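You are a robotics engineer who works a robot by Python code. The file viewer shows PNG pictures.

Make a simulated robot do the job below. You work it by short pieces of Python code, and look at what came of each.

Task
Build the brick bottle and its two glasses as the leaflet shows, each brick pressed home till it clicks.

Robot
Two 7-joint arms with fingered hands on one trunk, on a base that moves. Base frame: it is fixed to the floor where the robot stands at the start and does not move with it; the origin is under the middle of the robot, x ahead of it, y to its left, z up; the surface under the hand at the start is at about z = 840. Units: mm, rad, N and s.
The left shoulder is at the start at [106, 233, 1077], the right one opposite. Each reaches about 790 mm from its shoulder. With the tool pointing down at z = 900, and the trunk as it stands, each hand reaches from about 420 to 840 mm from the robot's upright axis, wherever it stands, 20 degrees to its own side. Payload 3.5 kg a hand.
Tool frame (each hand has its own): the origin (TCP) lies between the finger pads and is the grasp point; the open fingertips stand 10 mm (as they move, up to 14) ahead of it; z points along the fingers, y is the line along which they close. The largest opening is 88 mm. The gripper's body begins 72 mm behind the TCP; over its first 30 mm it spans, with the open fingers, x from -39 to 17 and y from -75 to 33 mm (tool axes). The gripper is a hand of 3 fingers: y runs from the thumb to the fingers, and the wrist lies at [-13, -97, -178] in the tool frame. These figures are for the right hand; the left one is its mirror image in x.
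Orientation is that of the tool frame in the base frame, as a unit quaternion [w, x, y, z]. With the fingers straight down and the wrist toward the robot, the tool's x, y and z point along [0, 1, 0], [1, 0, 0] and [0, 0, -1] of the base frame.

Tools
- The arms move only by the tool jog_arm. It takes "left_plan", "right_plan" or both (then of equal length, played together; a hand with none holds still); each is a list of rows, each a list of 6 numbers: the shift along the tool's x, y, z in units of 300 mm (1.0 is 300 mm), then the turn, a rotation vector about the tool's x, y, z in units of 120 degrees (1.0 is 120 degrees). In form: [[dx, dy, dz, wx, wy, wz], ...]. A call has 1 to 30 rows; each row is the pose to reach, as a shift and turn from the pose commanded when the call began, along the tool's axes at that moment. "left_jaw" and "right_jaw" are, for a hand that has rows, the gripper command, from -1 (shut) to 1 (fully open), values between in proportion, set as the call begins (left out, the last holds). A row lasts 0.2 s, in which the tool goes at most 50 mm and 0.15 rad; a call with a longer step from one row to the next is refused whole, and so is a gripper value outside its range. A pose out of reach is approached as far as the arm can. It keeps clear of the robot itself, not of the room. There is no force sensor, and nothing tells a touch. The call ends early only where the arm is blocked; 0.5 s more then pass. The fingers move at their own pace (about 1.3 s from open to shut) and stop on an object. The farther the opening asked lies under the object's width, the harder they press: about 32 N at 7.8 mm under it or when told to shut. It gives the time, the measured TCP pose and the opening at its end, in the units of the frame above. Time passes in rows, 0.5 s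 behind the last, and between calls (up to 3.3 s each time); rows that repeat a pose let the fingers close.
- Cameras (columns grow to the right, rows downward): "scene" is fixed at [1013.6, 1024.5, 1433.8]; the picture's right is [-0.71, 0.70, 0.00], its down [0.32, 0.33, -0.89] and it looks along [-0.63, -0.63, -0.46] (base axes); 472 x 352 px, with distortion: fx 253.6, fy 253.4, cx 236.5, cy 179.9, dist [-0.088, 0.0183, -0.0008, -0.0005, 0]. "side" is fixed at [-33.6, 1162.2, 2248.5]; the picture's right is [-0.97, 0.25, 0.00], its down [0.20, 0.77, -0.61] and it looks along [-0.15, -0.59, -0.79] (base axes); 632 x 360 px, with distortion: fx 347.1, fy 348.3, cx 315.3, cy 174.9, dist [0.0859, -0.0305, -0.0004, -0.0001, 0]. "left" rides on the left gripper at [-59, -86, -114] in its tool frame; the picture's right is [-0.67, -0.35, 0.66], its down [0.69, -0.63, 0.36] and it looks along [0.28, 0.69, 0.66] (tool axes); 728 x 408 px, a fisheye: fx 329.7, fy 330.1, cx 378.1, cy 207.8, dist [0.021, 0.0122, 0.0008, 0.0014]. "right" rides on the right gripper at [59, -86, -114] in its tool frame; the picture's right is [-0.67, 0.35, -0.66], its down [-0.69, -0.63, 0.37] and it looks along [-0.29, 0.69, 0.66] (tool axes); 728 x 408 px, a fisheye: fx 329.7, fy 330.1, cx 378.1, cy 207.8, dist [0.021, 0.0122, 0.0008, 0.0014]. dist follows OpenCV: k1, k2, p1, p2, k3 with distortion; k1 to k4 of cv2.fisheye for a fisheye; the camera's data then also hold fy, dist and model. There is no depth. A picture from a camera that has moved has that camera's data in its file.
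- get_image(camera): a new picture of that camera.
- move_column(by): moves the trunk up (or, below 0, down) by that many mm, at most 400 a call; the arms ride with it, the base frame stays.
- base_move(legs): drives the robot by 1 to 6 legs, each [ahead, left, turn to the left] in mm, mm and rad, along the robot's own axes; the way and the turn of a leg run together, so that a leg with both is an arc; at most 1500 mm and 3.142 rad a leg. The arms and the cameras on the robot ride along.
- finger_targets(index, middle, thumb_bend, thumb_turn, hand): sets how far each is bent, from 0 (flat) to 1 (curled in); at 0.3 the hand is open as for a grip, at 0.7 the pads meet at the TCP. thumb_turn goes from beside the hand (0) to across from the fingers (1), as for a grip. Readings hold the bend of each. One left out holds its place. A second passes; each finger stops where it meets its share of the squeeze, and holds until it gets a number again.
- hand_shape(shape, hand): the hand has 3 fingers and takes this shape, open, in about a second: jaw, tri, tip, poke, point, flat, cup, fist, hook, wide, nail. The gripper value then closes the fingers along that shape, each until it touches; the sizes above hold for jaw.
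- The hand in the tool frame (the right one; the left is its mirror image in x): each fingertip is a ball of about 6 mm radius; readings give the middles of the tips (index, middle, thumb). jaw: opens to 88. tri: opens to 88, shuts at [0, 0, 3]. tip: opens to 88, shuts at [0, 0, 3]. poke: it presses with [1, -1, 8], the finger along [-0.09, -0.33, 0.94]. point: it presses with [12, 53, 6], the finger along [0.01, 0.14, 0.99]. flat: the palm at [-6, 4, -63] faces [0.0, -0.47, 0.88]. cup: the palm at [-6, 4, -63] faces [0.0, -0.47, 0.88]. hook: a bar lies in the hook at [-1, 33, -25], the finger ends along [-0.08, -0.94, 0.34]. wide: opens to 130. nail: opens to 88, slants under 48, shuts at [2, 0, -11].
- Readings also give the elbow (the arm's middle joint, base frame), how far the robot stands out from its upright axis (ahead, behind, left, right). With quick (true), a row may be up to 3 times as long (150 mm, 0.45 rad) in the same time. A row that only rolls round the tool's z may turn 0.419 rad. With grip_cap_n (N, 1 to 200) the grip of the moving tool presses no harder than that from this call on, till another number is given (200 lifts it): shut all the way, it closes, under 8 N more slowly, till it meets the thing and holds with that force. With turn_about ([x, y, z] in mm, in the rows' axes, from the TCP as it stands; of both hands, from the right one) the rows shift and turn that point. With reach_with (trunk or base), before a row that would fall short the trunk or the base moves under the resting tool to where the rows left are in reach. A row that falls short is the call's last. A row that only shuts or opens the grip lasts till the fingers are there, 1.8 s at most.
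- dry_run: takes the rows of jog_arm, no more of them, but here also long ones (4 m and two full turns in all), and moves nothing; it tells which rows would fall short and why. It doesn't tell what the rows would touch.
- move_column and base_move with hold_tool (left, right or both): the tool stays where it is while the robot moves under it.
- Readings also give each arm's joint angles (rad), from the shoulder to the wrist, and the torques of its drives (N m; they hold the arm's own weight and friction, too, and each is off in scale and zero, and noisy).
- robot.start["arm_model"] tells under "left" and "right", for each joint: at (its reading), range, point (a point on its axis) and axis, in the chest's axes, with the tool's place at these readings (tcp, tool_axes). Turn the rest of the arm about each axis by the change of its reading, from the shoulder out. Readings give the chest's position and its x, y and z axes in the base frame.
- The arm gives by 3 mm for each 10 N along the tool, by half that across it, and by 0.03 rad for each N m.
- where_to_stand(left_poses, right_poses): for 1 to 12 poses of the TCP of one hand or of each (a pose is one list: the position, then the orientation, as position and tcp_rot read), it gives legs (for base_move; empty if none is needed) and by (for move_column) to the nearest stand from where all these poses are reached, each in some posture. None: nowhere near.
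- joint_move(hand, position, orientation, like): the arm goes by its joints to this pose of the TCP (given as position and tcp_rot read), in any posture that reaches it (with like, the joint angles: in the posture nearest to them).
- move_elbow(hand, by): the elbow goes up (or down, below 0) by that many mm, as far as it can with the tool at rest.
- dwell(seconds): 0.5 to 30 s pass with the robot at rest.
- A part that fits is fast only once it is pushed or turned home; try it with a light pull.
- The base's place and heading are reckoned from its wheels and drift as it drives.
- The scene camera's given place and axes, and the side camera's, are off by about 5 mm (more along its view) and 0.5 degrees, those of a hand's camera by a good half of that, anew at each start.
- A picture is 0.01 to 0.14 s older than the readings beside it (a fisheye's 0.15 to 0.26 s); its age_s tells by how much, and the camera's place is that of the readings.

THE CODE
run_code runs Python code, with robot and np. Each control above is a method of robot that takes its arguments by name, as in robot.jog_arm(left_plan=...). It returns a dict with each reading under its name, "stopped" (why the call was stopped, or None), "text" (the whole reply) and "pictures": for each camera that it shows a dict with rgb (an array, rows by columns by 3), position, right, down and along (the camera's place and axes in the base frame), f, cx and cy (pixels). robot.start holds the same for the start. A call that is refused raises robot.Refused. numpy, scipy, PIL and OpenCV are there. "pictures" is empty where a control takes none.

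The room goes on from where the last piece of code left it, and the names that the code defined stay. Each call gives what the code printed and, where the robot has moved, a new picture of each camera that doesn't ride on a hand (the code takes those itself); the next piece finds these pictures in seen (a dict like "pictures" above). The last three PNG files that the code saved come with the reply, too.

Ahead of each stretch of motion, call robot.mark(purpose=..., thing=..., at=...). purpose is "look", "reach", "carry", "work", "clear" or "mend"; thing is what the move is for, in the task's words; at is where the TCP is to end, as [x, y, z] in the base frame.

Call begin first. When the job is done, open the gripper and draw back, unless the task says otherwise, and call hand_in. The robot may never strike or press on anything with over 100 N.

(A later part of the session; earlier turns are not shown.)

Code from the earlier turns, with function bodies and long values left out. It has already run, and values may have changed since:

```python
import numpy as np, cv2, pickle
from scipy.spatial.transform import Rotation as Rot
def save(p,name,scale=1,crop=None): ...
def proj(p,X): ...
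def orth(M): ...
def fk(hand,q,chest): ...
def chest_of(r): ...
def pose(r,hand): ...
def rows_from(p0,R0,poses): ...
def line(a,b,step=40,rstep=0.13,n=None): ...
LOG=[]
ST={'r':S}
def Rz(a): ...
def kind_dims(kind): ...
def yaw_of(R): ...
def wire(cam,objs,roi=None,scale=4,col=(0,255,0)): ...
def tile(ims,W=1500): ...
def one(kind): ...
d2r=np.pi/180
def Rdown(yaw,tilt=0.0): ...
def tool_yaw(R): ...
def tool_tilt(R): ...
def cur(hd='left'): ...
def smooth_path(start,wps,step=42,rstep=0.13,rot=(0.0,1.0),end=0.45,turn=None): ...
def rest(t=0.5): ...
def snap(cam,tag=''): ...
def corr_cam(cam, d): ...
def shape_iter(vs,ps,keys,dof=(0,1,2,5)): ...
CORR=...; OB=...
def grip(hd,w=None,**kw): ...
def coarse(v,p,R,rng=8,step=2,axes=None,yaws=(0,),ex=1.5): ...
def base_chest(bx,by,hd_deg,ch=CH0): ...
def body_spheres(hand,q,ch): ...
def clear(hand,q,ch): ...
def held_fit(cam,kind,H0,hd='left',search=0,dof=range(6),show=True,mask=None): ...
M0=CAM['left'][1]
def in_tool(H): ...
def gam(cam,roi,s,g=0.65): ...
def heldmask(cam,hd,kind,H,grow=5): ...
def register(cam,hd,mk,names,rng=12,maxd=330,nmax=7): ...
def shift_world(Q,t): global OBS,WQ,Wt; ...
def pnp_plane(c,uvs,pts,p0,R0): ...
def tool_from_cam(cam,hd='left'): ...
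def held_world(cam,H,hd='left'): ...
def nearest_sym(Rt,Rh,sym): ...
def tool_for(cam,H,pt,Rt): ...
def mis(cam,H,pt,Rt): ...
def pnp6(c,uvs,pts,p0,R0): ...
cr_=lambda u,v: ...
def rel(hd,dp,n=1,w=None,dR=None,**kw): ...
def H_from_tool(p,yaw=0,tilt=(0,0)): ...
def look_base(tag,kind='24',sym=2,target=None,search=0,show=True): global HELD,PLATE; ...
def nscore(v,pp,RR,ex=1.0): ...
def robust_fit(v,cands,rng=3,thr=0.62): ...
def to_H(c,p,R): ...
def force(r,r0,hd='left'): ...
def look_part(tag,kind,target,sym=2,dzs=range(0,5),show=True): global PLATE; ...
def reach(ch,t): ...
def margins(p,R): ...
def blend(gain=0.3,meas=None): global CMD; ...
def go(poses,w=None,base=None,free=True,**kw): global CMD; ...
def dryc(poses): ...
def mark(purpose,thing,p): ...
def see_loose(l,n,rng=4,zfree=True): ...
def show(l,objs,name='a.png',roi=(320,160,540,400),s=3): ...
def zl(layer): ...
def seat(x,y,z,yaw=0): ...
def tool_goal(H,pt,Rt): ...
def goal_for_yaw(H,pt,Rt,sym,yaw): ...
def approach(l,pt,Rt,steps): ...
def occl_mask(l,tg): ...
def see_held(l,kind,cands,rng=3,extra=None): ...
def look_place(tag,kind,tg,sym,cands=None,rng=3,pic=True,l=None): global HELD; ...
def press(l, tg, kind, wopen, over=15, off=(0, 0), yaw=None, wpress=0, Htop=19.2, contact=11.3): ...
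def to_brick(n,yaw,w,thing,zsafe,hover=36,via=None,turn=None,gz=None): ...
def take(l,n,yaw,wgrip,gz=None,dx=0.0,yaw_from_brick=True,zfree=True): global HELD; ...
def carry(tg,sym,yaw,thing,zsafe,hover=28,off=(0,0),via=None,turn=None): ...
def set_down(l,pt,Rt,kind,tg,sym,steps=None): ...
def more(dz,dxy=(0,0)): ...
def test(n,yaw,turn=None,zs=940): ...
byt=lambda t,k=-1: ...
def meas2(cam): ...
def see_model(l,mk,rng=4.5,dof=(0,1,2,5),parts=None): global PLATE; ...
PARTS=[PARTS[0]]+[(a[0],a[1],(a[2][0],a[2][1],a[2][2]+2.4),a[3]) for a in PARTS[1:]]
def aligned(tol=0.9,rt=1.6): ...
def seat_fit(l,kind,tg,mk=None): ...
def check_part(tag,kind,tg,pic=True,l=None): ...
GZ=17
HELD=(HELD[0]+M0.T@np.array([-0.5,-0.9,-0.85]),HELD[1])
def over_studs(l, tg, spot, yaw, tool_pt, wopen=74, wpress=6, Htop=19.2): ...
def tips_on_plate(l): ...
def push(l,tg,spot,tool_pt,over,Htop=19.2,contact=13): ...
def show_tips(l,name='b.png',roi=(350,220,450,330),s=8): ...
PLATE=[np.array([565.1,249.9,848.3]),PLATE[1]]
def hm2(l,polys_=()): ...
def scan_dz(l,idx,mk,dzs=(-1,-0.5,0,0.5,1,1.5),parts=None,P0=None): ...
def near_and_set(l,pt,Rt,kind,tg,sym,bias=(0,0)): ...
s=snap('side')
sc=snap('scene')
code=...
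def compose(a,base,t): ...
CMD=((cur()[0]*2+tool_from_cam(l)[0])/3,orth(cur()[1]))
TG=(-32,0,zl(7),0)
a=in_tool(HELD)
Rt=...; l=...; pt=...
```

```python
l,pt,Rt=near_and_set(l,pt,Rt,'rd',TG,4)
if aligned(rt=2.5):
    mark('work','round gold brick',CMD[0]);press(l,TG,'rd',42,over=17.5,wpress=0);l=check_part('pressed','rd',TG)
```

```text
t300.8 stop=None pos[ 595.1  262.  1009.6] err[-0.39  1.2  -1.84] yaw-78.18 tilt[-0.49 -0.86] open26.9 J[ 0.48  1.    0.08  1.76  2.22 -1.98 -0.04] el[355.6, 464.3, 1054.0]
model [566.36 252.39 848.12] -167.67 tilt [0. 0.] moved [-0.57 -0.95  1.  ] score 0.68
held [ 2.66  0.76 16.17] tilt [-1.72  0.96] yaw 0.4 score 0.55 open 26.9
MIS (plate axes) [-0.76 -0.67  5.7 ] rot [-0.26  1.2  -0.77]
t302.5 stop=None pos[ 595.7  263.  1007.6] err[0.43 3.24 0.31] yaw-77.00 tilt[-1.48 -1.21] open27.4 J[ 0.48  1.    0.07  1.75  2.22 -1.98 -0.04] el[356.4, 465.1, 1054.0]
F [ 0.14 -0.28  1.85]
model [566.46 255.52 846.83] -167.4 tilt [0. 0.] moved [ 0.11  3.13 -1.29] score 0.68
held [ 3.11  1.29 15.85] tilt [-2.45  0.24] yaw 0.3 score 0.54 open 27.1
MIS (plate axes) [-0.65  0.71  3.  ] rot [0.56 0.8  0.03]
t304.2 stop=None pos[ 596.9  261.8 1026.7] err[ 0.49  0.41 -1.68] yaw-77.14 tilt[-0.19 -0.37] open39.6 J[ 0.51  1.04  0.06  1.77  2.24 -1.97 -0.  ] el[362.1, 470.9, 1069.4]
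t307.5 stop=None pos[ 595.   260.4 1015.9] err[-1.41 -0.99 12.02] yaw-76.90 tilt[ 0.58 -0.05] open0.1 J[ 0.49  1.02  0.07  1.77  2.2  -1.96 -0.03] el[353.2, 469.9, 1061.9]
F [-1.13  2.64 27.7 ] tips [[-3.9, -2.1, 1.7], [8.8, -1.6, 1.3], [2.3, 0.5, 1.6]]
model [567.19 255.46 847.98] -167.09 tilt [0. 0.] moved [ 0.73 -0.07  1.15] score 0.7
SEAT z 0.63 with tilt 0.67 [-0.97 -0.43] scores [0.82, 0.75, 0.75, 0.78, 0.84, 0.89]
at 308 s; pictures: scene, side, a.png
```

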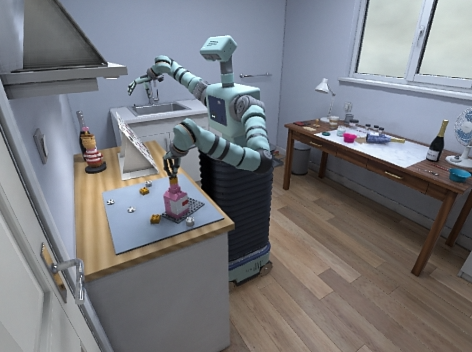

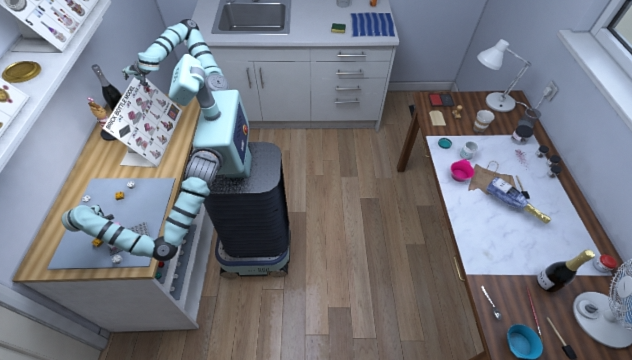

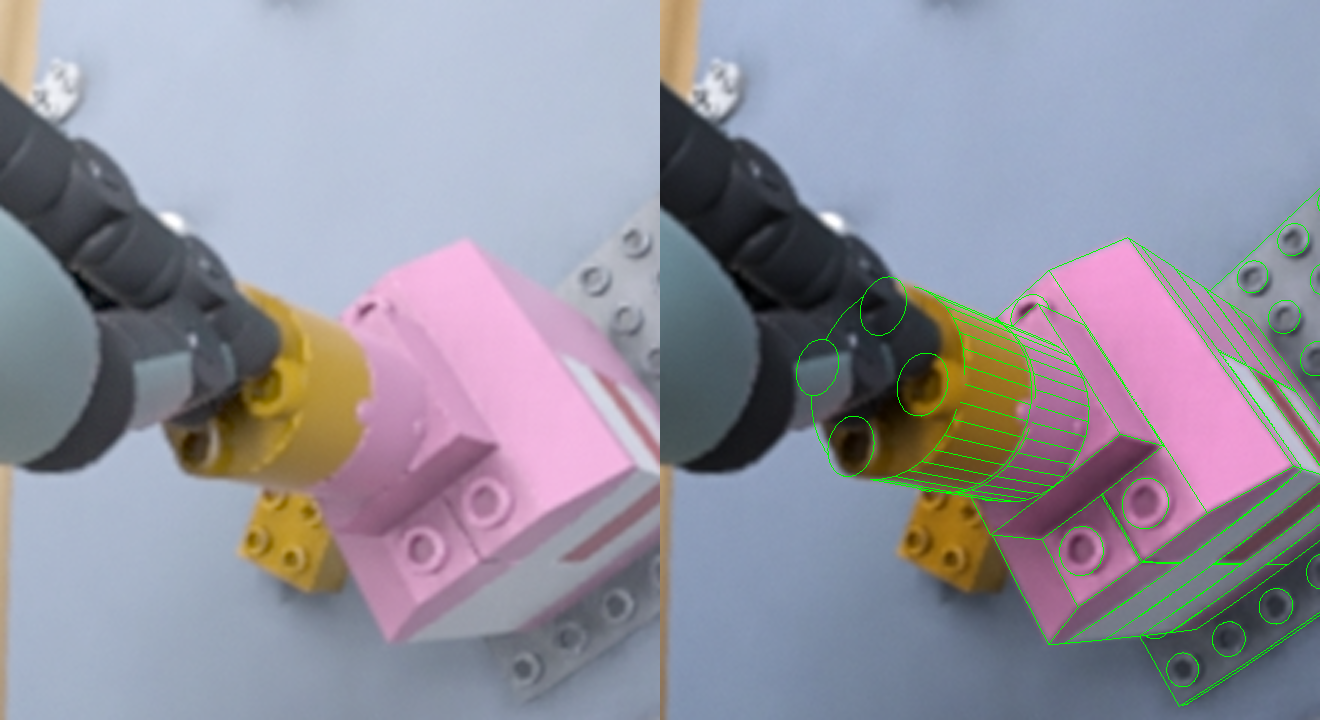

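```python
ALL=PARTS+[('goldr','rd',(-32,0,zl(7)),0.0)]
p,R=scan_dz(l,[len(ALL)-1],hm2(l),parts=ALL)
c=corr_cam(l,CORR['left']);roi=(365,240,500,350);save(gam(l,roi,10,0.8),'a.png');save(wire(c,[(ALL,p,R)],roi,10),'b.png')
```

```text
dz (-1, -0.5, 0, 0.5, 1, 1.5) scores [0.7127, 0.708, 0.7072, 0.7041, 0.7091, 0.7089]
at 308 s; pictures: a.png, b.png
```

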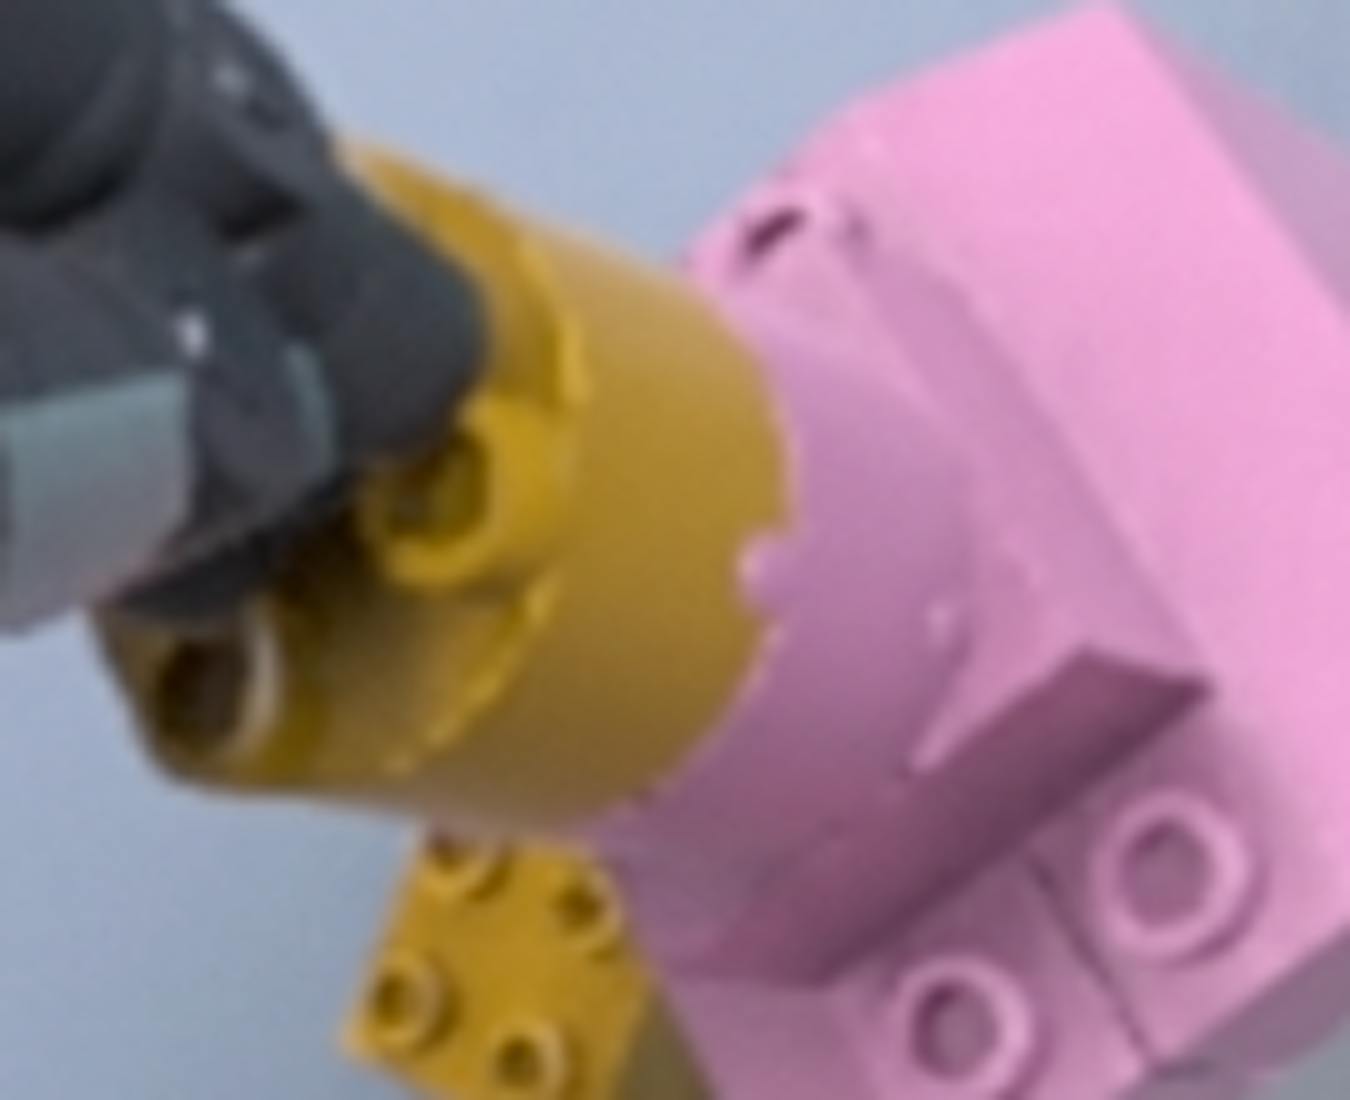

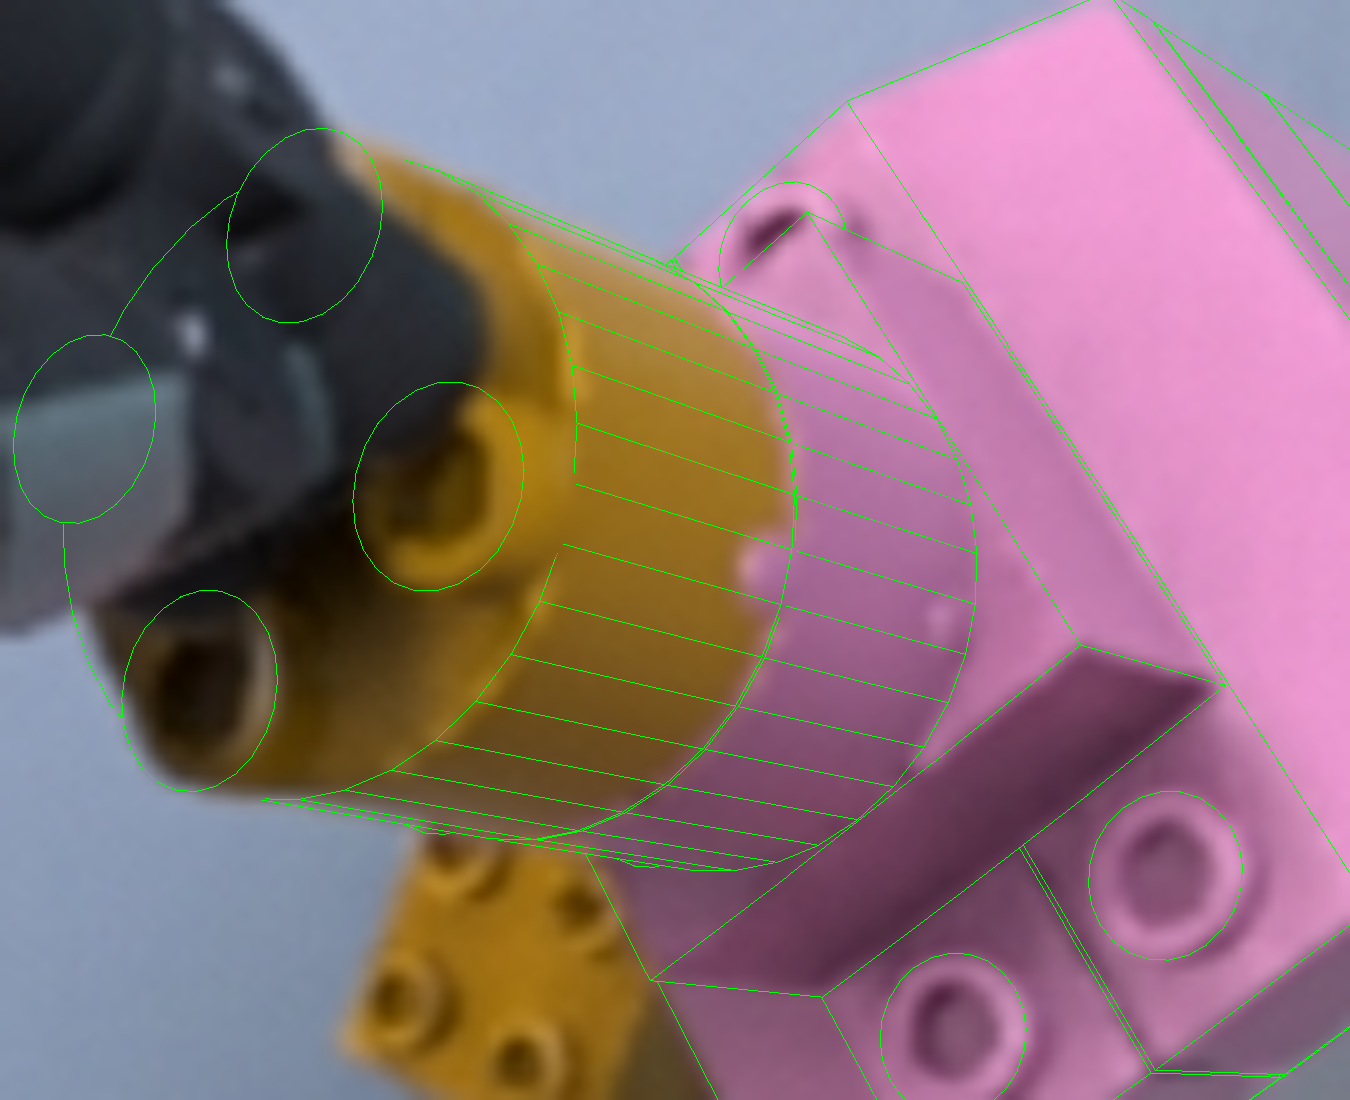

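```python
PARTS.append(('goldr','rd',(-32,0,zl(7)),0.0))
r=robot.dry_run(left_plan=rows_from(*CMD,[(CMD[0]+[0,0,40],CMD[1]),(np.array([725,113,1050.]),Rdown(-48.6*d2r)),(np.array([725,113,856.]),Rdown(-48.6*d2r))]))
print(r['text'][:900])
seen_=set()
for cam,p in LOG:
    rd=p['read']
    if cam=='left' and p['tag'].startswith(('grip','over')) and 'left_joint angles' in rd and rd['clock']>60:
        P_,R_,pts,ax=fk('left',rd['left_joint angles'],chest_of(rd))
        print(p['tag'],np.round(P_),round(tool_yaw(R_)),'el',np.round(rd['left_elbow']),'p3',np.round(pts[3]),'p4',np.round(pts[4]),'p5',np.round(pts[5]),'p6',np.round(pts[6]),rd['left_joint angles'][2])
```

```text
every row is in reach
left fingertips at the last pose, as now bent (base frame): [[722.0, 113.0, 855.0], [731.0, 121.0, 855.0], [728.0, 115.0, 856.0]]
overB [461. 113. 904.] 23 el [208. 229. 888.] p3 [205. 228. 891.] p4 [267. 173. 938.] p5 [ 367.   86. 1081.] p6 [ 397.   99. 1037.] -0.449
gripB [459. 112. 865.] 23 el [207. 271. 892.] p3 [204. 271. 890.] p4 [265. 205. 923.] p5 [ 364.   87. 1043.] p6 [395. 100. 999.] -0.522
overA [450.  -7. 900.] -39 el [285. 270. 908.] p3 [282. 273. 907.] p4 [326. 198. 948.] p5 [ 382.   64. 1077.] p6 [ 408.   43. 1033.] -0.59
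gripA [445. -11. 866.] -39 el [278. 287. 906.] p3 [274. 289. 906.] p4 [318. 209. 935.] p5 [ 376.   59. 1044.] p6 [ 402.   38. 1000.] -0.665
overG [629. 143. 902.] -105 el [ 407.  330. 1004.] p3 [ 406.  327. 1000.] p4 [ 498.  305. 1010.] p5 [ 665.  233. 1080.] p6 [ 657.  201. 1036.] -0.072
gripG [626. 142. 867.] -105 el [397. 322. 988.] p3 [395. 319. 987.] p4 [489. 298. 989.] p5 [ 663.  232. 1045.] p6 [ 654.  200. 1001.] -0.058
overK [628. -59. 902.] -69 el [414. 235. 998.] p3 [413. 233. 997.] p4 [ 487.  173. 1008.] p5 [ 606.   37. 1079.] p6 [ 617.    5. 1035.] -0.396
gripK [623. -58. 867.] -70 el [400. 238. 984.] p3 [401. 235. 984.] p4 [476. 175. 987.] p5 [ 601.   38. 1045.] p6 [ 612.    7. 1001.] -0.417
overL [494. 307. 900.] -24 el [170. 455. 956.] p3 [168. 453. 955.] p4 [258. 433. 983.] p5 [ 410.  359. 1077.] p6 [ 441.  345. 1034.] 0.319
gripL [493. 303. 864.] -25 el [151. 433. 943.] p3 [152. 433. 941.] p4 [245. 417. 959.] p5 [ 410.  355. 1042.] p6 [440. 341. 998.] 0.272
overE [814. 287. 904.] -23 el [ 444.  348. 1062.] p3 [ 442.  349. 1062.] p4 [ 538.  356. 1052.] p5 [ 729.  336. 1082.] p6 [ 759.  323. 1038.] -0.073
gripE [811. 281. 866.] -24 el [ 440.  342. 1048.] p3 [ 440.  340. 1052.] p4 [ 534.  349. 1033.] p5 [ 727.  332. 1044.] p6 [ 757.  318. 1000.] -0.082
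overF [539. 147. 903.] 0 el [308. 371. 939.] p3 [305. 369. 938.] p4 [364. 301. 971.] p5 [ 441.  159. 1080.] p6 [ 474.  159. 1036.] -0.361
gripF [537. 143. 867.] 0 el [298. 377. 939.] p3 [294. 379. 937.] p4 [355. 308. 958.] p5 [ 441.  156. 1045.] p6 [ 474.  156. 1001.] -0.433
overD [767. 177. 904.] 65 el [ 457.  218. 1064.] p3 [ 455.  216. 1059.] p4 [ 545.  184. 1049.] p5 [ 715.   95. 1081.] p6 [ 729.  125. 1038.] -0.204
gripD [767. 178. 867.] 65 el [ 452.  211. 1054.] p3 [ 452.  214. 1055.] p4 [ 541.  184. 1034.] p5 [ 714.   96. 1045.] p6 [ 728.  126. 1001.] -0.257
overI [695.  51. 899.] -26 el [411. 286. 992.] p3 [409. 287. 992.] p4 [ 487.  233. 1004.] p5 [ 614.  105. 1077.] p6 [ 644.   90. 1033.] -0.353
gripI [689.  44. 865.] -26 el [399. 287. 982.] p3 [397. 284. 979.] p4 [476. 229. 984.] p5 [ 607.   98. 1042.] p6 [637.  84. 999.] -0.389
overstuds [618. 256. 973.] -61 el [ 347.  446. 1022.] p3 [ 345.  447. 1021.] p4 [ 433.  427. 1053.] p5 [ 581.  347. 1151.] p6 [ 597.  318. 1107.] 0.093
overstuds2 [618. 256. 973.] -61 el [ 347.  446. 1022.] p3 [ 345.  447. 1021.] p4 [ 433.  427. 1053.] p5 [ 581.  347. 1151.] p6 [ 597.  318. 1107.] 0.093
overH [546.  58. 899.] -149 el [ 432.  296. 1024.] p3 [ 434.  295. 1026.] p4 [ 512.  238. 1029.] p5 [ 636.   96. 1077.] p6 [ 607.   80. 1033.] -0.529
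gripH [544.  57. 865.] -150 el [ 421.  286. 1007.] p3 [ 422.  286. 1007.] p4 [ 501.  232. 1004.] p5 [ 633.   95. 1043.] p6 [605.  78. 999.] -0.501
overstuds [575. 255. 974.] -93 el [ 352.  462. 1044.] p3 [ 351.  464. 1047.] p4 [ 440.  440. 1072.] p5 [ 593.  351. 1152.] p6 [ 591.  317. 1108.] -0.012
overJ [692. -19. 903.] -98 el [ 465.  209. 1074.] p3 [ 463.  209. 1074.] p4 [ 551.  175. 1060.] p5 [ 717.   76. 1081.] p6 [ 713.   43. 1037.] -0.346
gripJ [688. -17. 865.] -98 el [ 456.  209. 1062.] p3 [ 456.  206. 1061.] p4 [ 543.  174. 1039.] p5 [ 712.   77. 1044.] p6 [ 708.   44. 1000.] -0.351
overQ [466. 189. 904.] -65 el [241. 458. 972.] p3 [239. 461. 973.] p4 [317. 410. 997.] p5 [ 437.  283. 1082.] p6 [ 451.  253. 1038.] -0.019
gripQ [462. 186. 865.] -65 el [216. 443. 956.] p3 [213. 443. 953.] p4 [296. 397. 968.] p5 [ 432.  279. 1042.] p6 [446. 249. 998.] -0.051
overO [692. 323. 903.] -73 el [ 389.  420. 1042.] p3 [ 389.  419. 1040.] p4 [ 484.  433. 1039.] p5 [ 674.  419. 1081.] p6 [ 684.  388. 1037.] 0.028
gripO [706. 318. 866.] -72 el [ 400.  400. 1035.] p3 [ 401.  398. 1034.] p4 [ 494.  416. 1022.] p5 [ 687.  414. 1043.] p6 [ 698.  383. 1000.] 0.017
at 308 s; pictures: scene, side
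```

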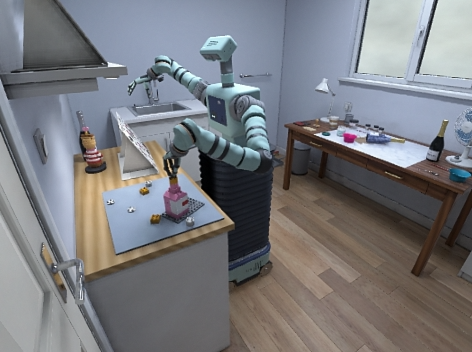

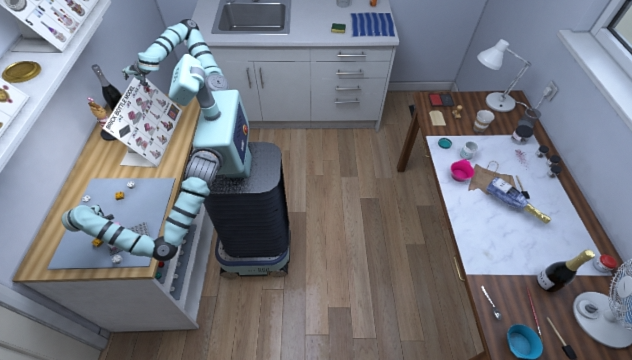

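```python
code='''
def arm_spheres(q,ch):
    P_,R_,pts,ax=fk('left',q,ch);S=[]
    def cap(a,b,r0,r1,nm):
        n=max(2,int(np.linalg.norm(b-a)/15))
        for t in np.linspace(0,1,n): S.append((a+(b-a)*t,r0+(r1-r0)*t,nm))
    T=lambda v:P_+R_@np.array(v,float)
    cap(pts[3],pts[4],50,45,'elbow');cap(pts[4],pts[5],45,48,'forearm');cap(pts[5],pts[6],55,48,'wrist');cap(pts[6],T([11,-35,-100]),45,32,'palm')
    cap(T([11,-50,-87]),T([11,8,-87]),30,30,'body');S.append((T([-59,-86,-114]),32,'camera'))
    cap(T([2,20,-80]),T([2,45,-45]),20,18,'fingers');cap(T([0,-50,-70]),T([0,-45,-30]),18,14,'thumb')
    return S
def model_dist(X,parts=None):
    X=(np.atleast_2d(X)-PLATE[0])@PLATE[1];d=np.full(len(X),1e9)
    for nm,kind,off,yaw in (parts or PARTS):
        nx,ny,H=kind_dims(kind);e=np.abs(Rz(yaw)[:2,:2]@[nx*8,ny*8]);c=np.array([off[0],off[1],off[2]+(H+4)/2])
        d=np.minimum(d,np.linalg.norm(np.maximum(np.abs(X-c)-[e[0],e[1],(H+4)/2],0),axis=1))
    return d
def clear_of(q,ch):
    S=arm_spheres(q,ch);d=model_dist(np.array([s[0] for s in S]))-np.array([s[1] for s in S]);i=int(np.argmin(d));return float(d[i]),S[i][2]
def ik3(p,R,ch,q0,j3):
    q=np.array(q0,float);q[2]=j3;idx=[0,1,3,4,5,6]
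    for it in range(80):
        p1,R1,pts,ax=fk('left',q,ch);e=np.r_[(p-p1)/300,Rot.from_matrix(R@R1.T).as_rotvec()]
        if np.linalg.norm(e)<5e-4:break
        J=np.vstack([np.cross(ax,p1-pts).T/300,ax.T])[:,idx];dq=J.T@np.linalg.solve(J@J.T+0.002*np.eye(6),e);q[idx]+=dq/max(1,np.abs(dq).max()/0.3)
    return q,float(np.linalg.norm(e))
def j3_guess(p,R):
    w=p+R@np.array([13,-97,-178.]);return float(np.clip(np.r_[1,w[0]-550,w[1]-200,w[2]-1060]@J3C,-0.65,0.35))
def path_clear(poses,dj=(-0.15,0,0.15),verbose=False):
    ch=chest_of(ST['r']);out=[]
    for d in dj:
        q=np.array(ST['r']['left_joint angles'])
        for i,(p,R) in enumerate(poses):
            q,e=ik3(p,R,ch,q,j3_guess(p,R)+d);c=clear_of(q,ch);out.append((round(c[0],1),c[1],i,d))
            if verbose and d==0: print(i,np.round(p),round(tool_yaw(R)),c,round(e,3))
    return min(out)
'''
exec(code);open('lib23.py','w').write(code)
X=[];Y=[]
for cam,p in LOG:
    rd=p['read']
    if cam=='left' and 'left_joint angles' in rd and rd['clock']>80:
        P_,R_=pose(rd,'left');w=P_+R_@np.array([13,-97,-178.]);X.append(np.r_[1,w[0]-550,w[1]-200,w[2]-1060]);Y.append(rd['left_joint angles'][2])
J3C=np.linalg.lstsq(np.array(X),np.array(Y),rcond=None)[0];print(J3C,np.std(np.array(X)@J3C-Y),np.abs(np.array(X)@J3C-Y).max())
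ims=[]
for cp,roi in ((s,(30,150,260,300)),(sc,(90,110,290,270))):
    im=cv2.resize(np.asarray(cp['rgb'])[roi[1]:roi[3],roi[0]:roi[2]].astype(np.uint8),None,fx=4,fy=4,interpolation=cv2.INTER_CUBIC)
    for X_,r_,nm in arm_spheres(cp['read']['left_joint angles'],chest_of(cp['read'])):
        uv=proj(cp,X_);rr=r_*cp['f']/((X_-cp['position'])@cp['along'])
        cv2.circle(im,tuple(np.round((uv-roi[:2]+.5)*4).astype(int).tolist()),int(rr*4),(255,0,0),1)
    ims.append(im)
save(tile(ims,1800),'a.png')
ch=chest_of(ST['r'])
for n in 'TURSMN':
    y0=yaw_of(OB[n][2]);row=[]
    for k in range(-3,2):
        y=y0+90*k
        if not -165<y<100: continue
        p=OB[n][1]+[0,0,9 if n in 'TU' else 17];R=Rdown(y*d2r)
        path=smooth_path(CMD,[(p,R)],turn=y-tool_yaw(CMD[1]));cs=[]
        for d in (-0.15,0,0.15):
            q=np.array(ST['r']['left_joint angles'])
            for p_,R_ in path: q,e=ik3(p_,R_,ch,q,j3_guess(p_,R_)+d)
            cs.append(clear_of(q,ch))
        row.append((round(y),[round(c[0]) for c in cs],cs[1][1],round(e,3)))
    print(n,row)
```

```text
[-0.17 -0.    0.   -0.  ] 0.08237556849720729 0.29502838631853284
T [(-139, [38, 39, 39], 'forearm', 0.181), (-49, [-38, -36, -28], 'forearm', 0.0), (41, [42, 48, 57], 'forearm', 0.0)]
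U [(-157, [101, 102, 102], 'camera', 0.415), (-67, [54, 56, 58], 'forearm', 0.041), (23, [127, 129, 133], 'elbow', 0.0)]
R [(-99, [50, 58, 71], 'forearm', 0.0), (-9, [98, 112, 139], 'elbow', 0.0), (81, [161, 168, 171], 'elbow', 0.091)]
S [(-131, [8, 3, 0], 'fingers', 0.151), (-41, [10, 10, 10], 'fingers', 0.0), (49, [-32, -32, -32], 'camera', 0.0)]
M [(-86, [16, 27, 33], 'forearm', 0.0), (4, [88, 88, 100], 'elbow', 0.0), (94, [133, 142, 143], 'fingers', 0.019)]
N [(-131, [11, 12, 12], 'fingers', 0.031), (-41, [-32, -32, -32], 'camera', 0.0), (49, [-14, -9, -7], 'forearm', 0.0)]
at 308 s; pictures: a.png
```

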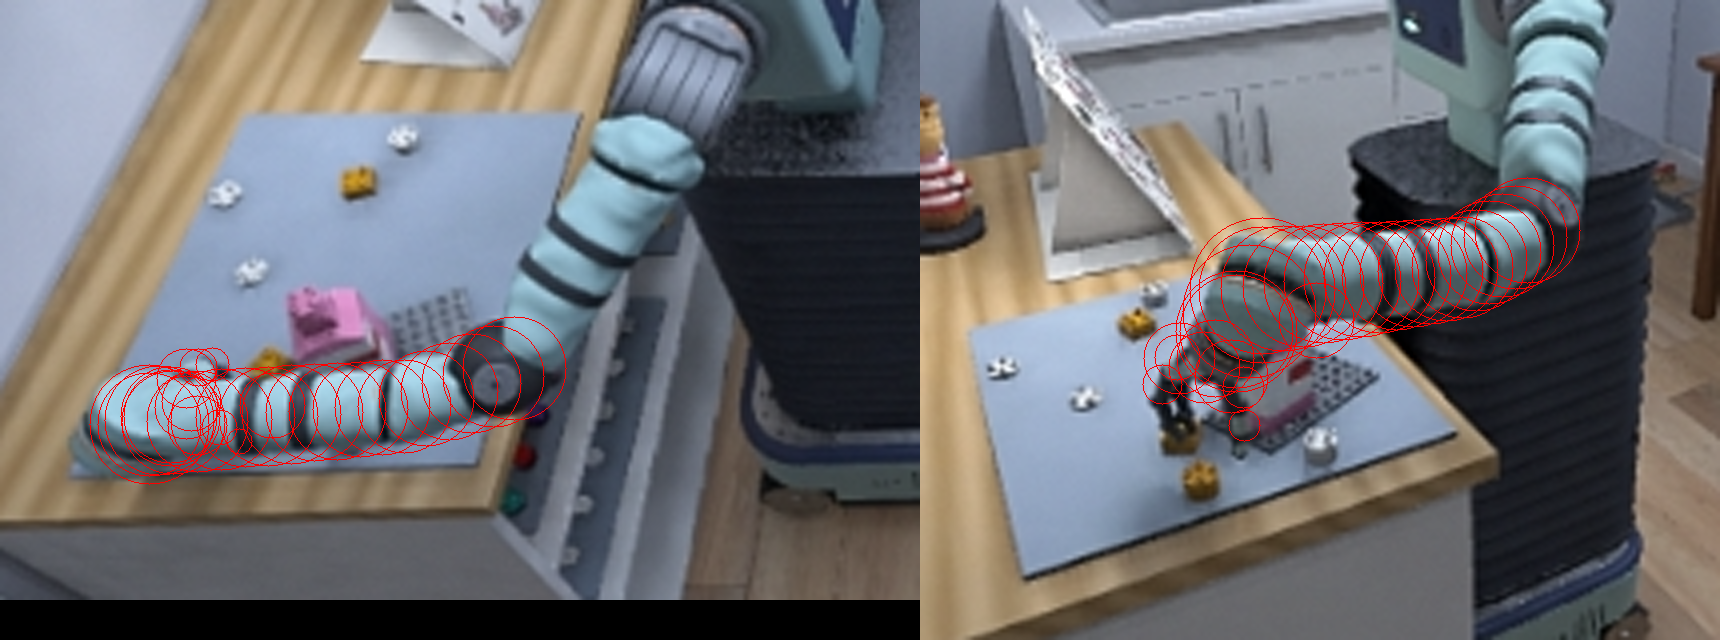

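```python
code='''
def reach_path(n,yaw,zsafe,hover=36,via=None,turn=None,gz=None,c0=None,z0=None,rot=(0.08,0.88),down_from=None):
    p,R=OB[n][1:];gz=GZ if gz is None else gz
    over=(p+[0,0,gz+hover],Rdown(yaw*d2r));c0=c0 or CMD
    z1=(cur()[0][2] if z0 is None else z0)+9
    lift=line(c0,(np.array([c0[0][0],c0[0][1],z1]),c0[1]),n=2)
    zs=max(zsafe,z1+12)
    wps=[np.array([c0[0][0],c0[0][1],zs+8])]+[np.array(v,float) for v in (via or [])]
    zd=zs+8 if down_from is None else down_from
    if zd>over[0][2]+25: wps.append(np.array([over[0][0],over[0][1],zd]))
    return lift,smooth_path(lift[-1],wps+[over],step=42,rot=rot,turn=turn),over
def to_brick(n,yaw,w,thing,zsafe,hover=36,via=None,turn=None,gz=None,rot=(0.08,0.88),down_from=None,minclear=6):
    lift,path,over=reach_path(n,yaw,zsafe,hover,via,turn,gz,rot=rot,down_from=down_from)
    d=dryc(lift+path);cl=path_clear(path);print(len(path),d,'clear',cl)
    if d!='every row is in reach' or cl[0]<minclear: return None
    mark('reach',thing,over[0]-[0,0,hover])
    go(lift,free=False,quiet=True);go(path,w=w);rest()
    return snap('left','over'+n)
def carry_path(c0,hov,zsafe,via=None,turn=None,rot=(0.12,0.88),down_from=None):
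    zs=max(zsafe,hov[0][2]+15)
    return smooth_path(c0,[np.array([c0[0][0],c0[0][1],zs+12])]+[np.array(v,float) for v in (via or [])]+[np.array([hov[0][0],hov[0][1],zs+8 if down_from is None else down_from]),hov],step=42,rot=rot,turn=turn)
def carry(tg,sym,yaw,thing,zsafe,hover=28,off=(0,0),via=None,turn=None,rot=(0.12,0.88),down_from=None,minclear=3):
    pt,Rt=seat(*tg);hov=goal_for_yaw(HELD,pt+PLATE[1]@np.array([off[0],off[1],hover]),Rt,sym,yaw)
    path=carry_path(CMD,hov,zsafe,via,turn,rot,down_from)
    d=dryc(path);cl=path_clear(path);print(len(path),d,'clear',cl,'goal',hov[0],round(tool_yaw(hov[1]),1),tool_tilt(hov[1]))
    if d!='every row is in reach' or cl[0]<minclear: return False
    mark('carry',thing,hov[0]-[0,0,hover]);go(path);rest();return True
'''
exec(code);open('lib24.py','w').write(code)
lift,path,over=reach_path('U',-67,1035,gz=9,hover=30,down_from=985)
print(dryc(lift+path+[(over[0]-[0,0,31],over[1])]),path_clear(path,verbose=True))
for gy in (32,-32):
    pt,Rt=seat(48,gy,zl(0));g=(pt+[0,0,12],Rdown(-77*d2r));print(gy,pt,path_clear([(g[0]+[0,0,60],g[1]),g]))
    hov=(g[0]+[0,0,10],g[1]);pth=carry_path((over[0]-[0,0,30],over[1]),hov,925,via=[(560,60,935)]);print(len(pth),path_clear(pth,verbose=gy>0))
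```

```text
0 [ 606.  245. 1037.] -77 (41.712584482529806, 'thumb') 0.0
1 [ 628.  212. 1032.] -76 (36.333078318289004, 'thumb') 0.0
2 [ 649.  179. 1026.] -75 (41.83943532738894, 'thumb') 0.0
3 [ 670.  146. 1019.] -74 (67.7341099136314, 'forearm') 0.0
4 [ 691.  113. 1012.] -72 (52.790250969387316, 'elbow') 0.0
5 [ 712.   80. 1003.] -71 (46.24068746936679, 'elbow') 0.0
6 [732.  49. 991.] -70 (48.668866810823744, 'elbow') 0.0
7 [751.  19. 974.] -69 (58.445349362987685, 'elbow') 0.0
8 [764.  -2. 943.] -67 (70.9925976726377, 'elbow') 0.0
9 [766.  -5. 904.] -67 (78.22816931994254, 'elbow') 0.0
10 [766.  -5. 886.] -67 (79.78875646947628, 'forearm') 0.009
left hand would fall short: row 14 (row 14: the arm is stretched; short by 15.0 mm and 0.0 rad; the last pose is in reach with the trunk moved by -100.0 mm; with reach_with the robot looks for a place from which the rows are in reach) (36.3, 'thumb', 1, -0.15)
32 [527.56 213.54 854.63] (5.8, 'wrist', 1, 0.15)
0 [766.  -5. 885.] -67 (79.09106439465421, 'forearm') 0.011
1 [752.  -0. 920.] -67 (134.3156897448955, 'forearm') 0.0
2 [715.  11. 933.] -69 (135.1630154962598, 'wrist') 0.0
3 [677.  23. 936.] -70 (115.80568839720925, 'wrist') 0.0
4 [638.  37. 936.] -71 (98.79513406910138, 'wrist') 0.0
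5 [602.  55. 935.] -72 (81.80464254039612, 'wrist') 0.0
6 [571.  81. 935.] -73 (64.65553518034979, 'wrist') 0.0
7 [550. 116. 934.] -75 (45.784035676696206, 'wrist') 0.0
8 [540. 155. 933.] -76 (30.1602075454568, 'wrist') 0.0
9 [532. 194. 926.] -77 (22.99014691041549, 'wrist') 0.0
10 [528. 214. 895.] -77 (8.436592399303343, 'wrist') 0.0
11 [528. 214. 877.] -77 (5.844087510802993, 'wrist') 0.0
12 (5.8, 'wrist', 11, -0.15)
-32 [513.26 275.92 854.63] (7.0, 'body', 1, -0.15)
14 (8.1, 'body', 13, -0.15)
at 308 s; pictures: scene, side
```

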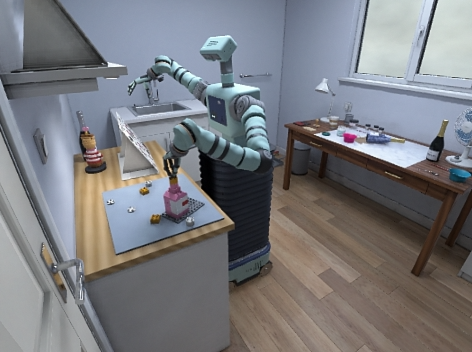

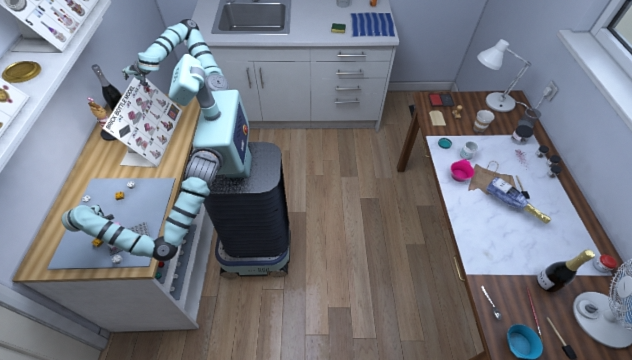

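```python
rr=snap('right');save(rr,'a.png',2)
for n,y in (('U',23),('T',41.4)):
    lift,path,over=reach_path(n,y,1035,gz=9,hover=30,down_from=1000,rot=(0.05,0.8))
    print(n,len(path),dryc(lift+path+[(over[0]-[0,0,31],over[1])]),path_clear(path))
for gy in (32,-32):
  for y in (-87,-77,-67,-57):
    print(gy,y,[path_clear([(seat(48,gy,zl(0)+h)[0],Rdown(y*d2r))]*1)[:2] for h in (10,26,45,70)])
```

```text
U 17 every row is in reach (38.8, 'thumb', 2, -0.15)
T 19 every row is in reach (33.9, 'thumb', 4, -0.15)
32 -87 [(-5.5, 'wrist'), (-5.4, 'wrist'), (-0.3, 'wrist'), (14.5, 'body')]
32 -77 [(5.8, 'wrist'), (5.9, 'wrist'), (10.0, 'wrist'), (22.5, 'palm')]
32 -67 [(6.3, 'body'), (8.6, 'body'), (18.5, 'body'), (26.2, 'body')]
32 -57 [(5.1, 'body'), (7.5, 'body'), (17.7, 'body'), (24.6, 'body')]
-32 -87 [(8.4, 'body'), (10.7, 'body'), (20.2, 'body'), (24.9, 'body')]
-32 -77 [(7.0, 'body'), (9.3, 'body'), (19.1, 'body'), (23.6, 'body')]
-32 -67 [(5.8, 'body'), (8.1, 'body'), (18.2, 'body'), (22.7, 'body')]
-32 -57 [(4.9, 'body'), (7.3, 'body'), (12.7, 'fingers'), (16.2, 'fingers')]
at 308 s; pictures: scene, side, a.png
```

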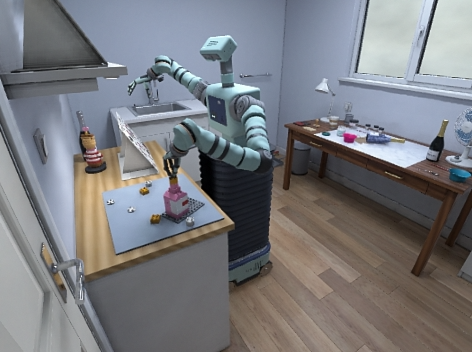

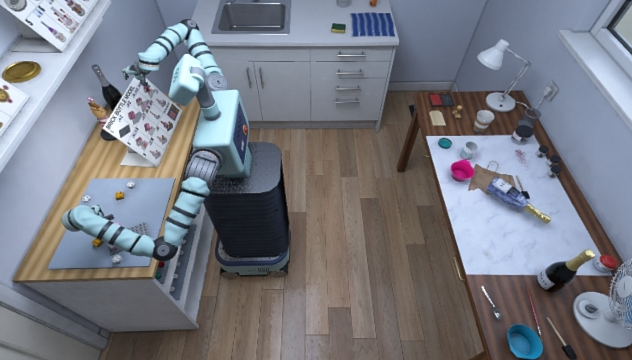

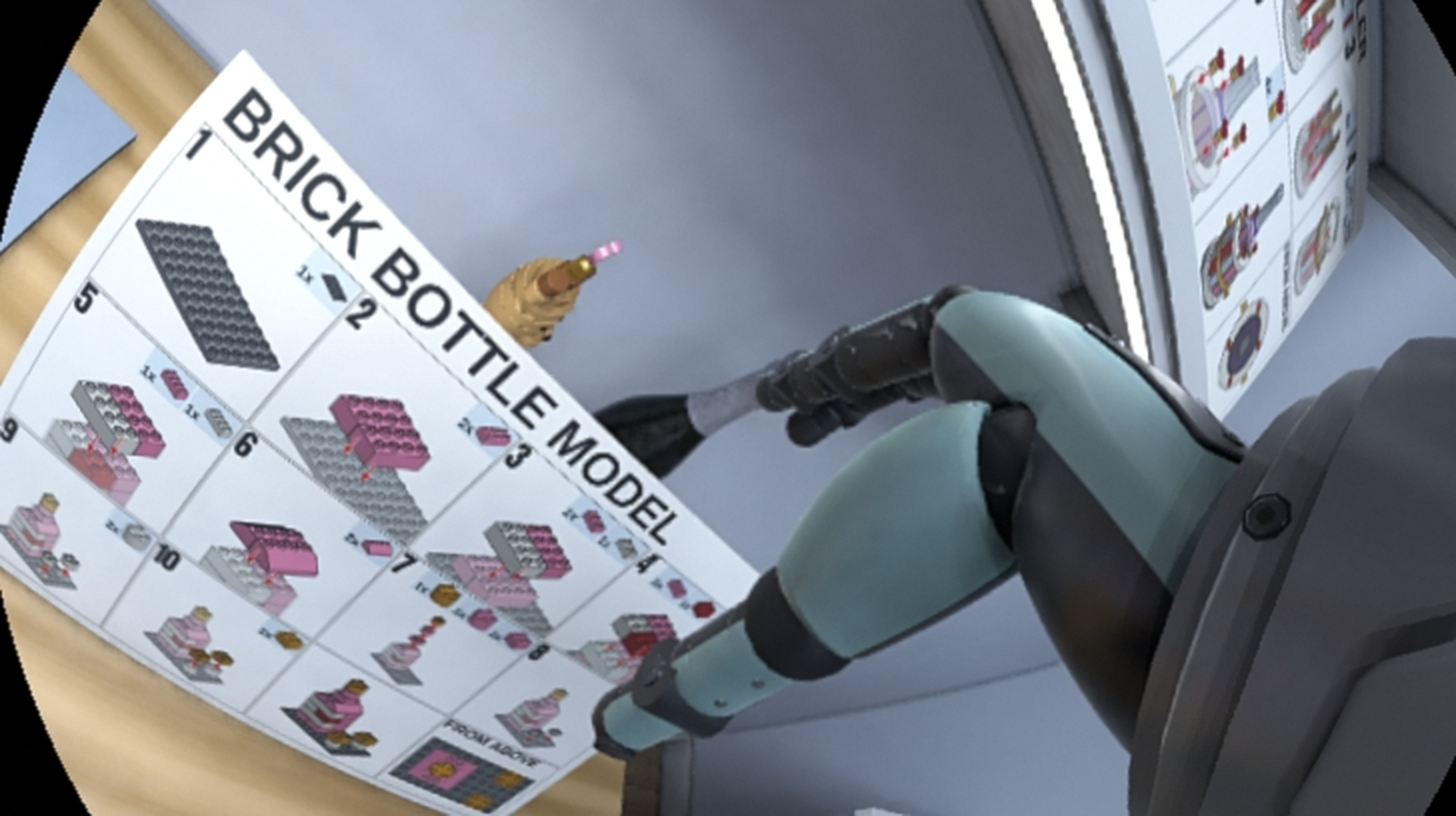

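```python
l=to_brick('T',48.4,44,'white round plate',1035,gz=9,hover=30,down_from=1000,rot=(0.05,0.8))
if l is not None:
    p,R=see_loose(l,'T');c=corr_cam(l,CORR['left']);save(l,'b.png',2);save(wire(c,[(OB['T'][0],p,R)],scale=8),'a.png')
    print(clear_of(ST['r']['left_joint angles'],chest_of(ST['r'])))
```

```text
20 every row is in reach clear (34.3, 'thumb', 5, -0.15)
t313.0 stop=None pos[724.2 113.9 884.8] err[-0.56  0.88 -1.48] yaw48.67 tilt[ 0.11 -0.04] open43.5 J[ 0.99  0.43 -0.63  1.19  0.98 -2.23  2.4 ] el[448.7, 256.6, 1039.7]
T seen at [725.15 112.42 847.87] 41.7 diff [ 0.39 -0.6   0.58] score 0.43
(35.09541546375573, 'elbow')
at 313 s; pictures: scene, side, b.png, a.png
```

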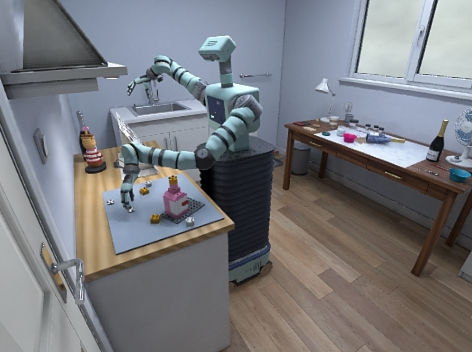

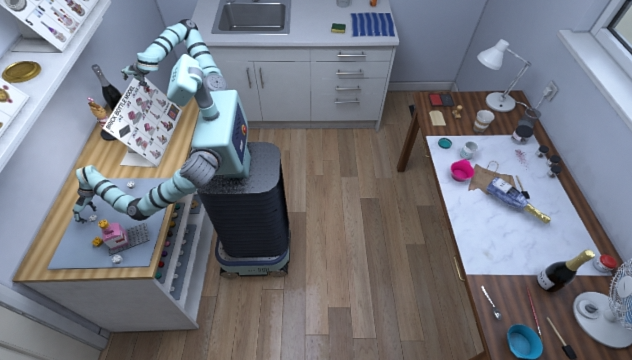

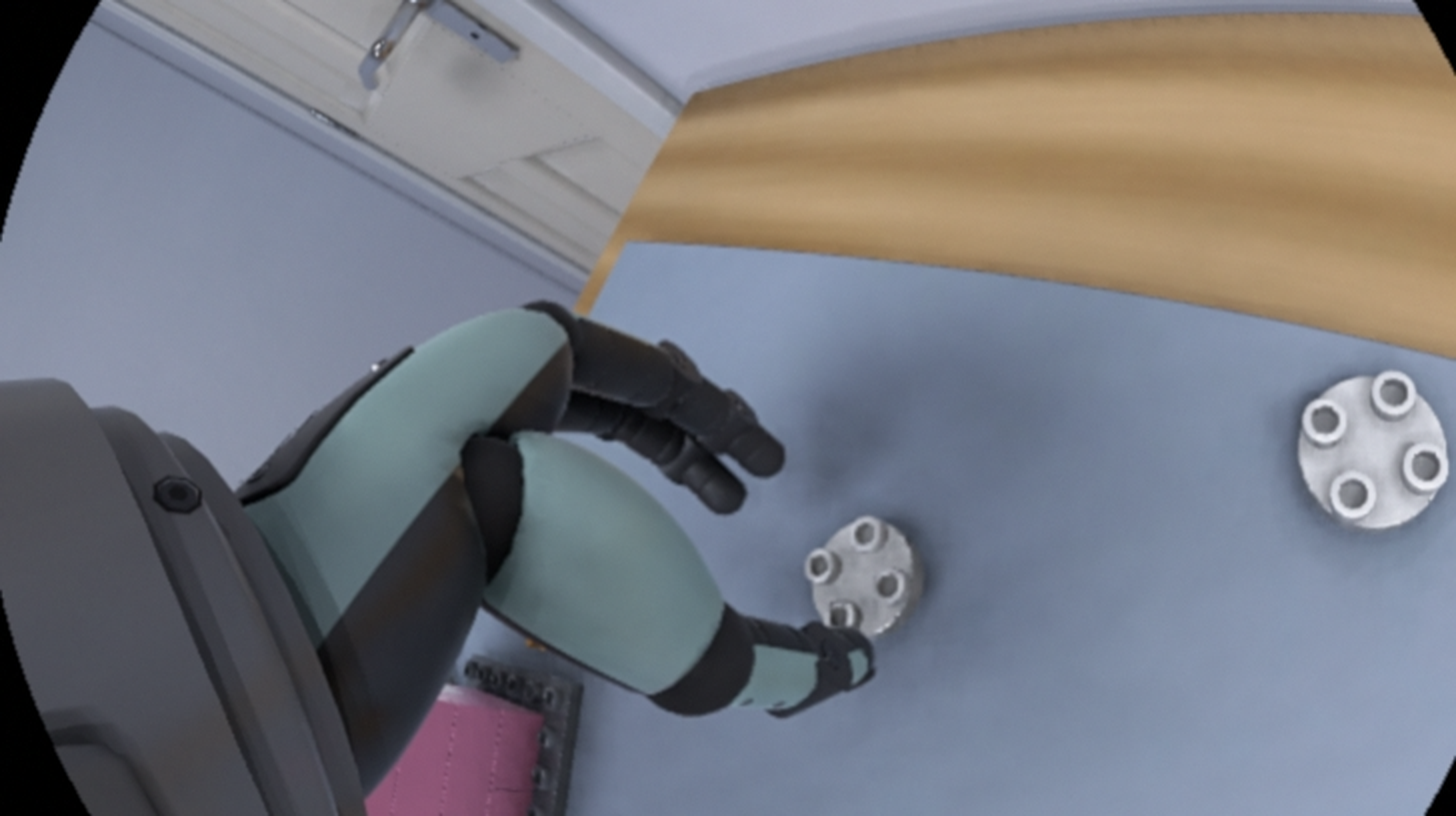

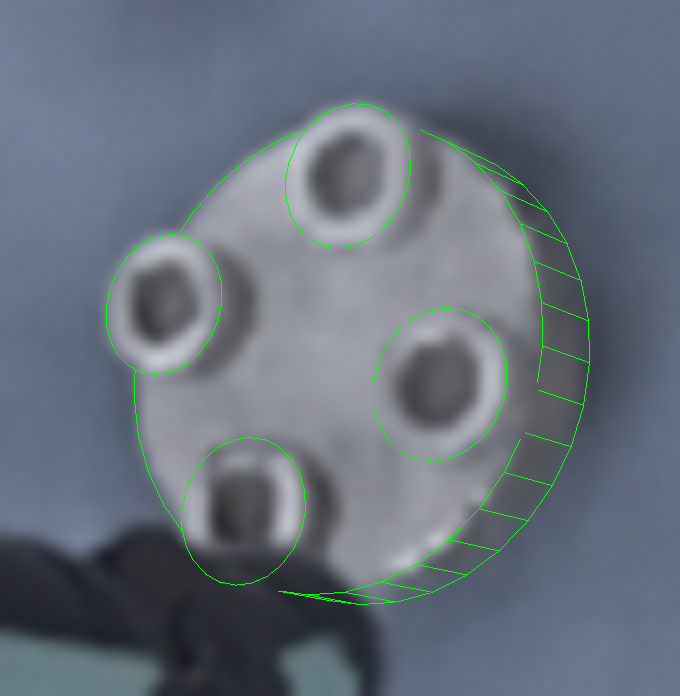

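```python
code='''
def take2(l,n,yaw,wgrip,gz,dyaw=0.0,at=(1.9,-0.2)):
    global HELD
    p,R=see_loose(l,n);base=tool_from_cam(l)
    y=yaw+((yaw_of(R)+dyaw-yaw+45)%90-45)
    Rg=Rdown(y*d2r);tgt=(p+[0,0,gz]-Rg@np.array([*at,0]),Rg);r0=ST['r']
    go(smooth_path(base,[tgt],step=16,end=0.4),base=base,free=False)
    r=grip('left',w=wgrip);r=rest();print('F',force(r,r0))
    l=snap('left','grip'+n);kind=OB[n][0][0][1];HELD=see_held(l,kind,[(p,R)]);show(l,[(one(kind),*held_world(l,HELD))],'b.png',roi=(340,210,470,350),s=5);ST['last']=(n,OB.pop(n))
    return l
'''
exec(code);open('lib25.py','w').write(code)
see_loose(l,'U')
l=take2(l,'T',48.4,25.5,7.8,dyaw=7)
```

```text
U seen at [766.14  -5.26 847.34] 22.5 diff [ 0.01 -0.44  0.06] score 0.4
T seen at [725.15 112.42 847.87] 41.7 diff [ 0.39 -0.6   0.58] score 0.43
t314.5 stop=None pos[727.6 109.4 858.9] err[ 0.89 -1.91  3.23] yaw48.53 tilt[-0.15 -0.07] open43.5 J[ 1.    0.4  -0.69  1.09  0.92 -2.09  2.35] el[448.4, 247.4, 1038.6]
t 315.2 open 30.5 tips [[-4.9, 20.8, 3.5], [10.0, 20.6, 3.7], [0.9, -23.7, 3.3]] bend [0.56, 0.56, 0.56, 1.0] pos [726.3, 106.6, 858.4] None
F [-0.11 -0.96  5.84]
held [ 5.14 -2.03  9.98] tilt [-3.58 -1.56] yaw 96.3 score 0.51 open 24.9
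at 316 s; pictures: scene, side, b.png
```

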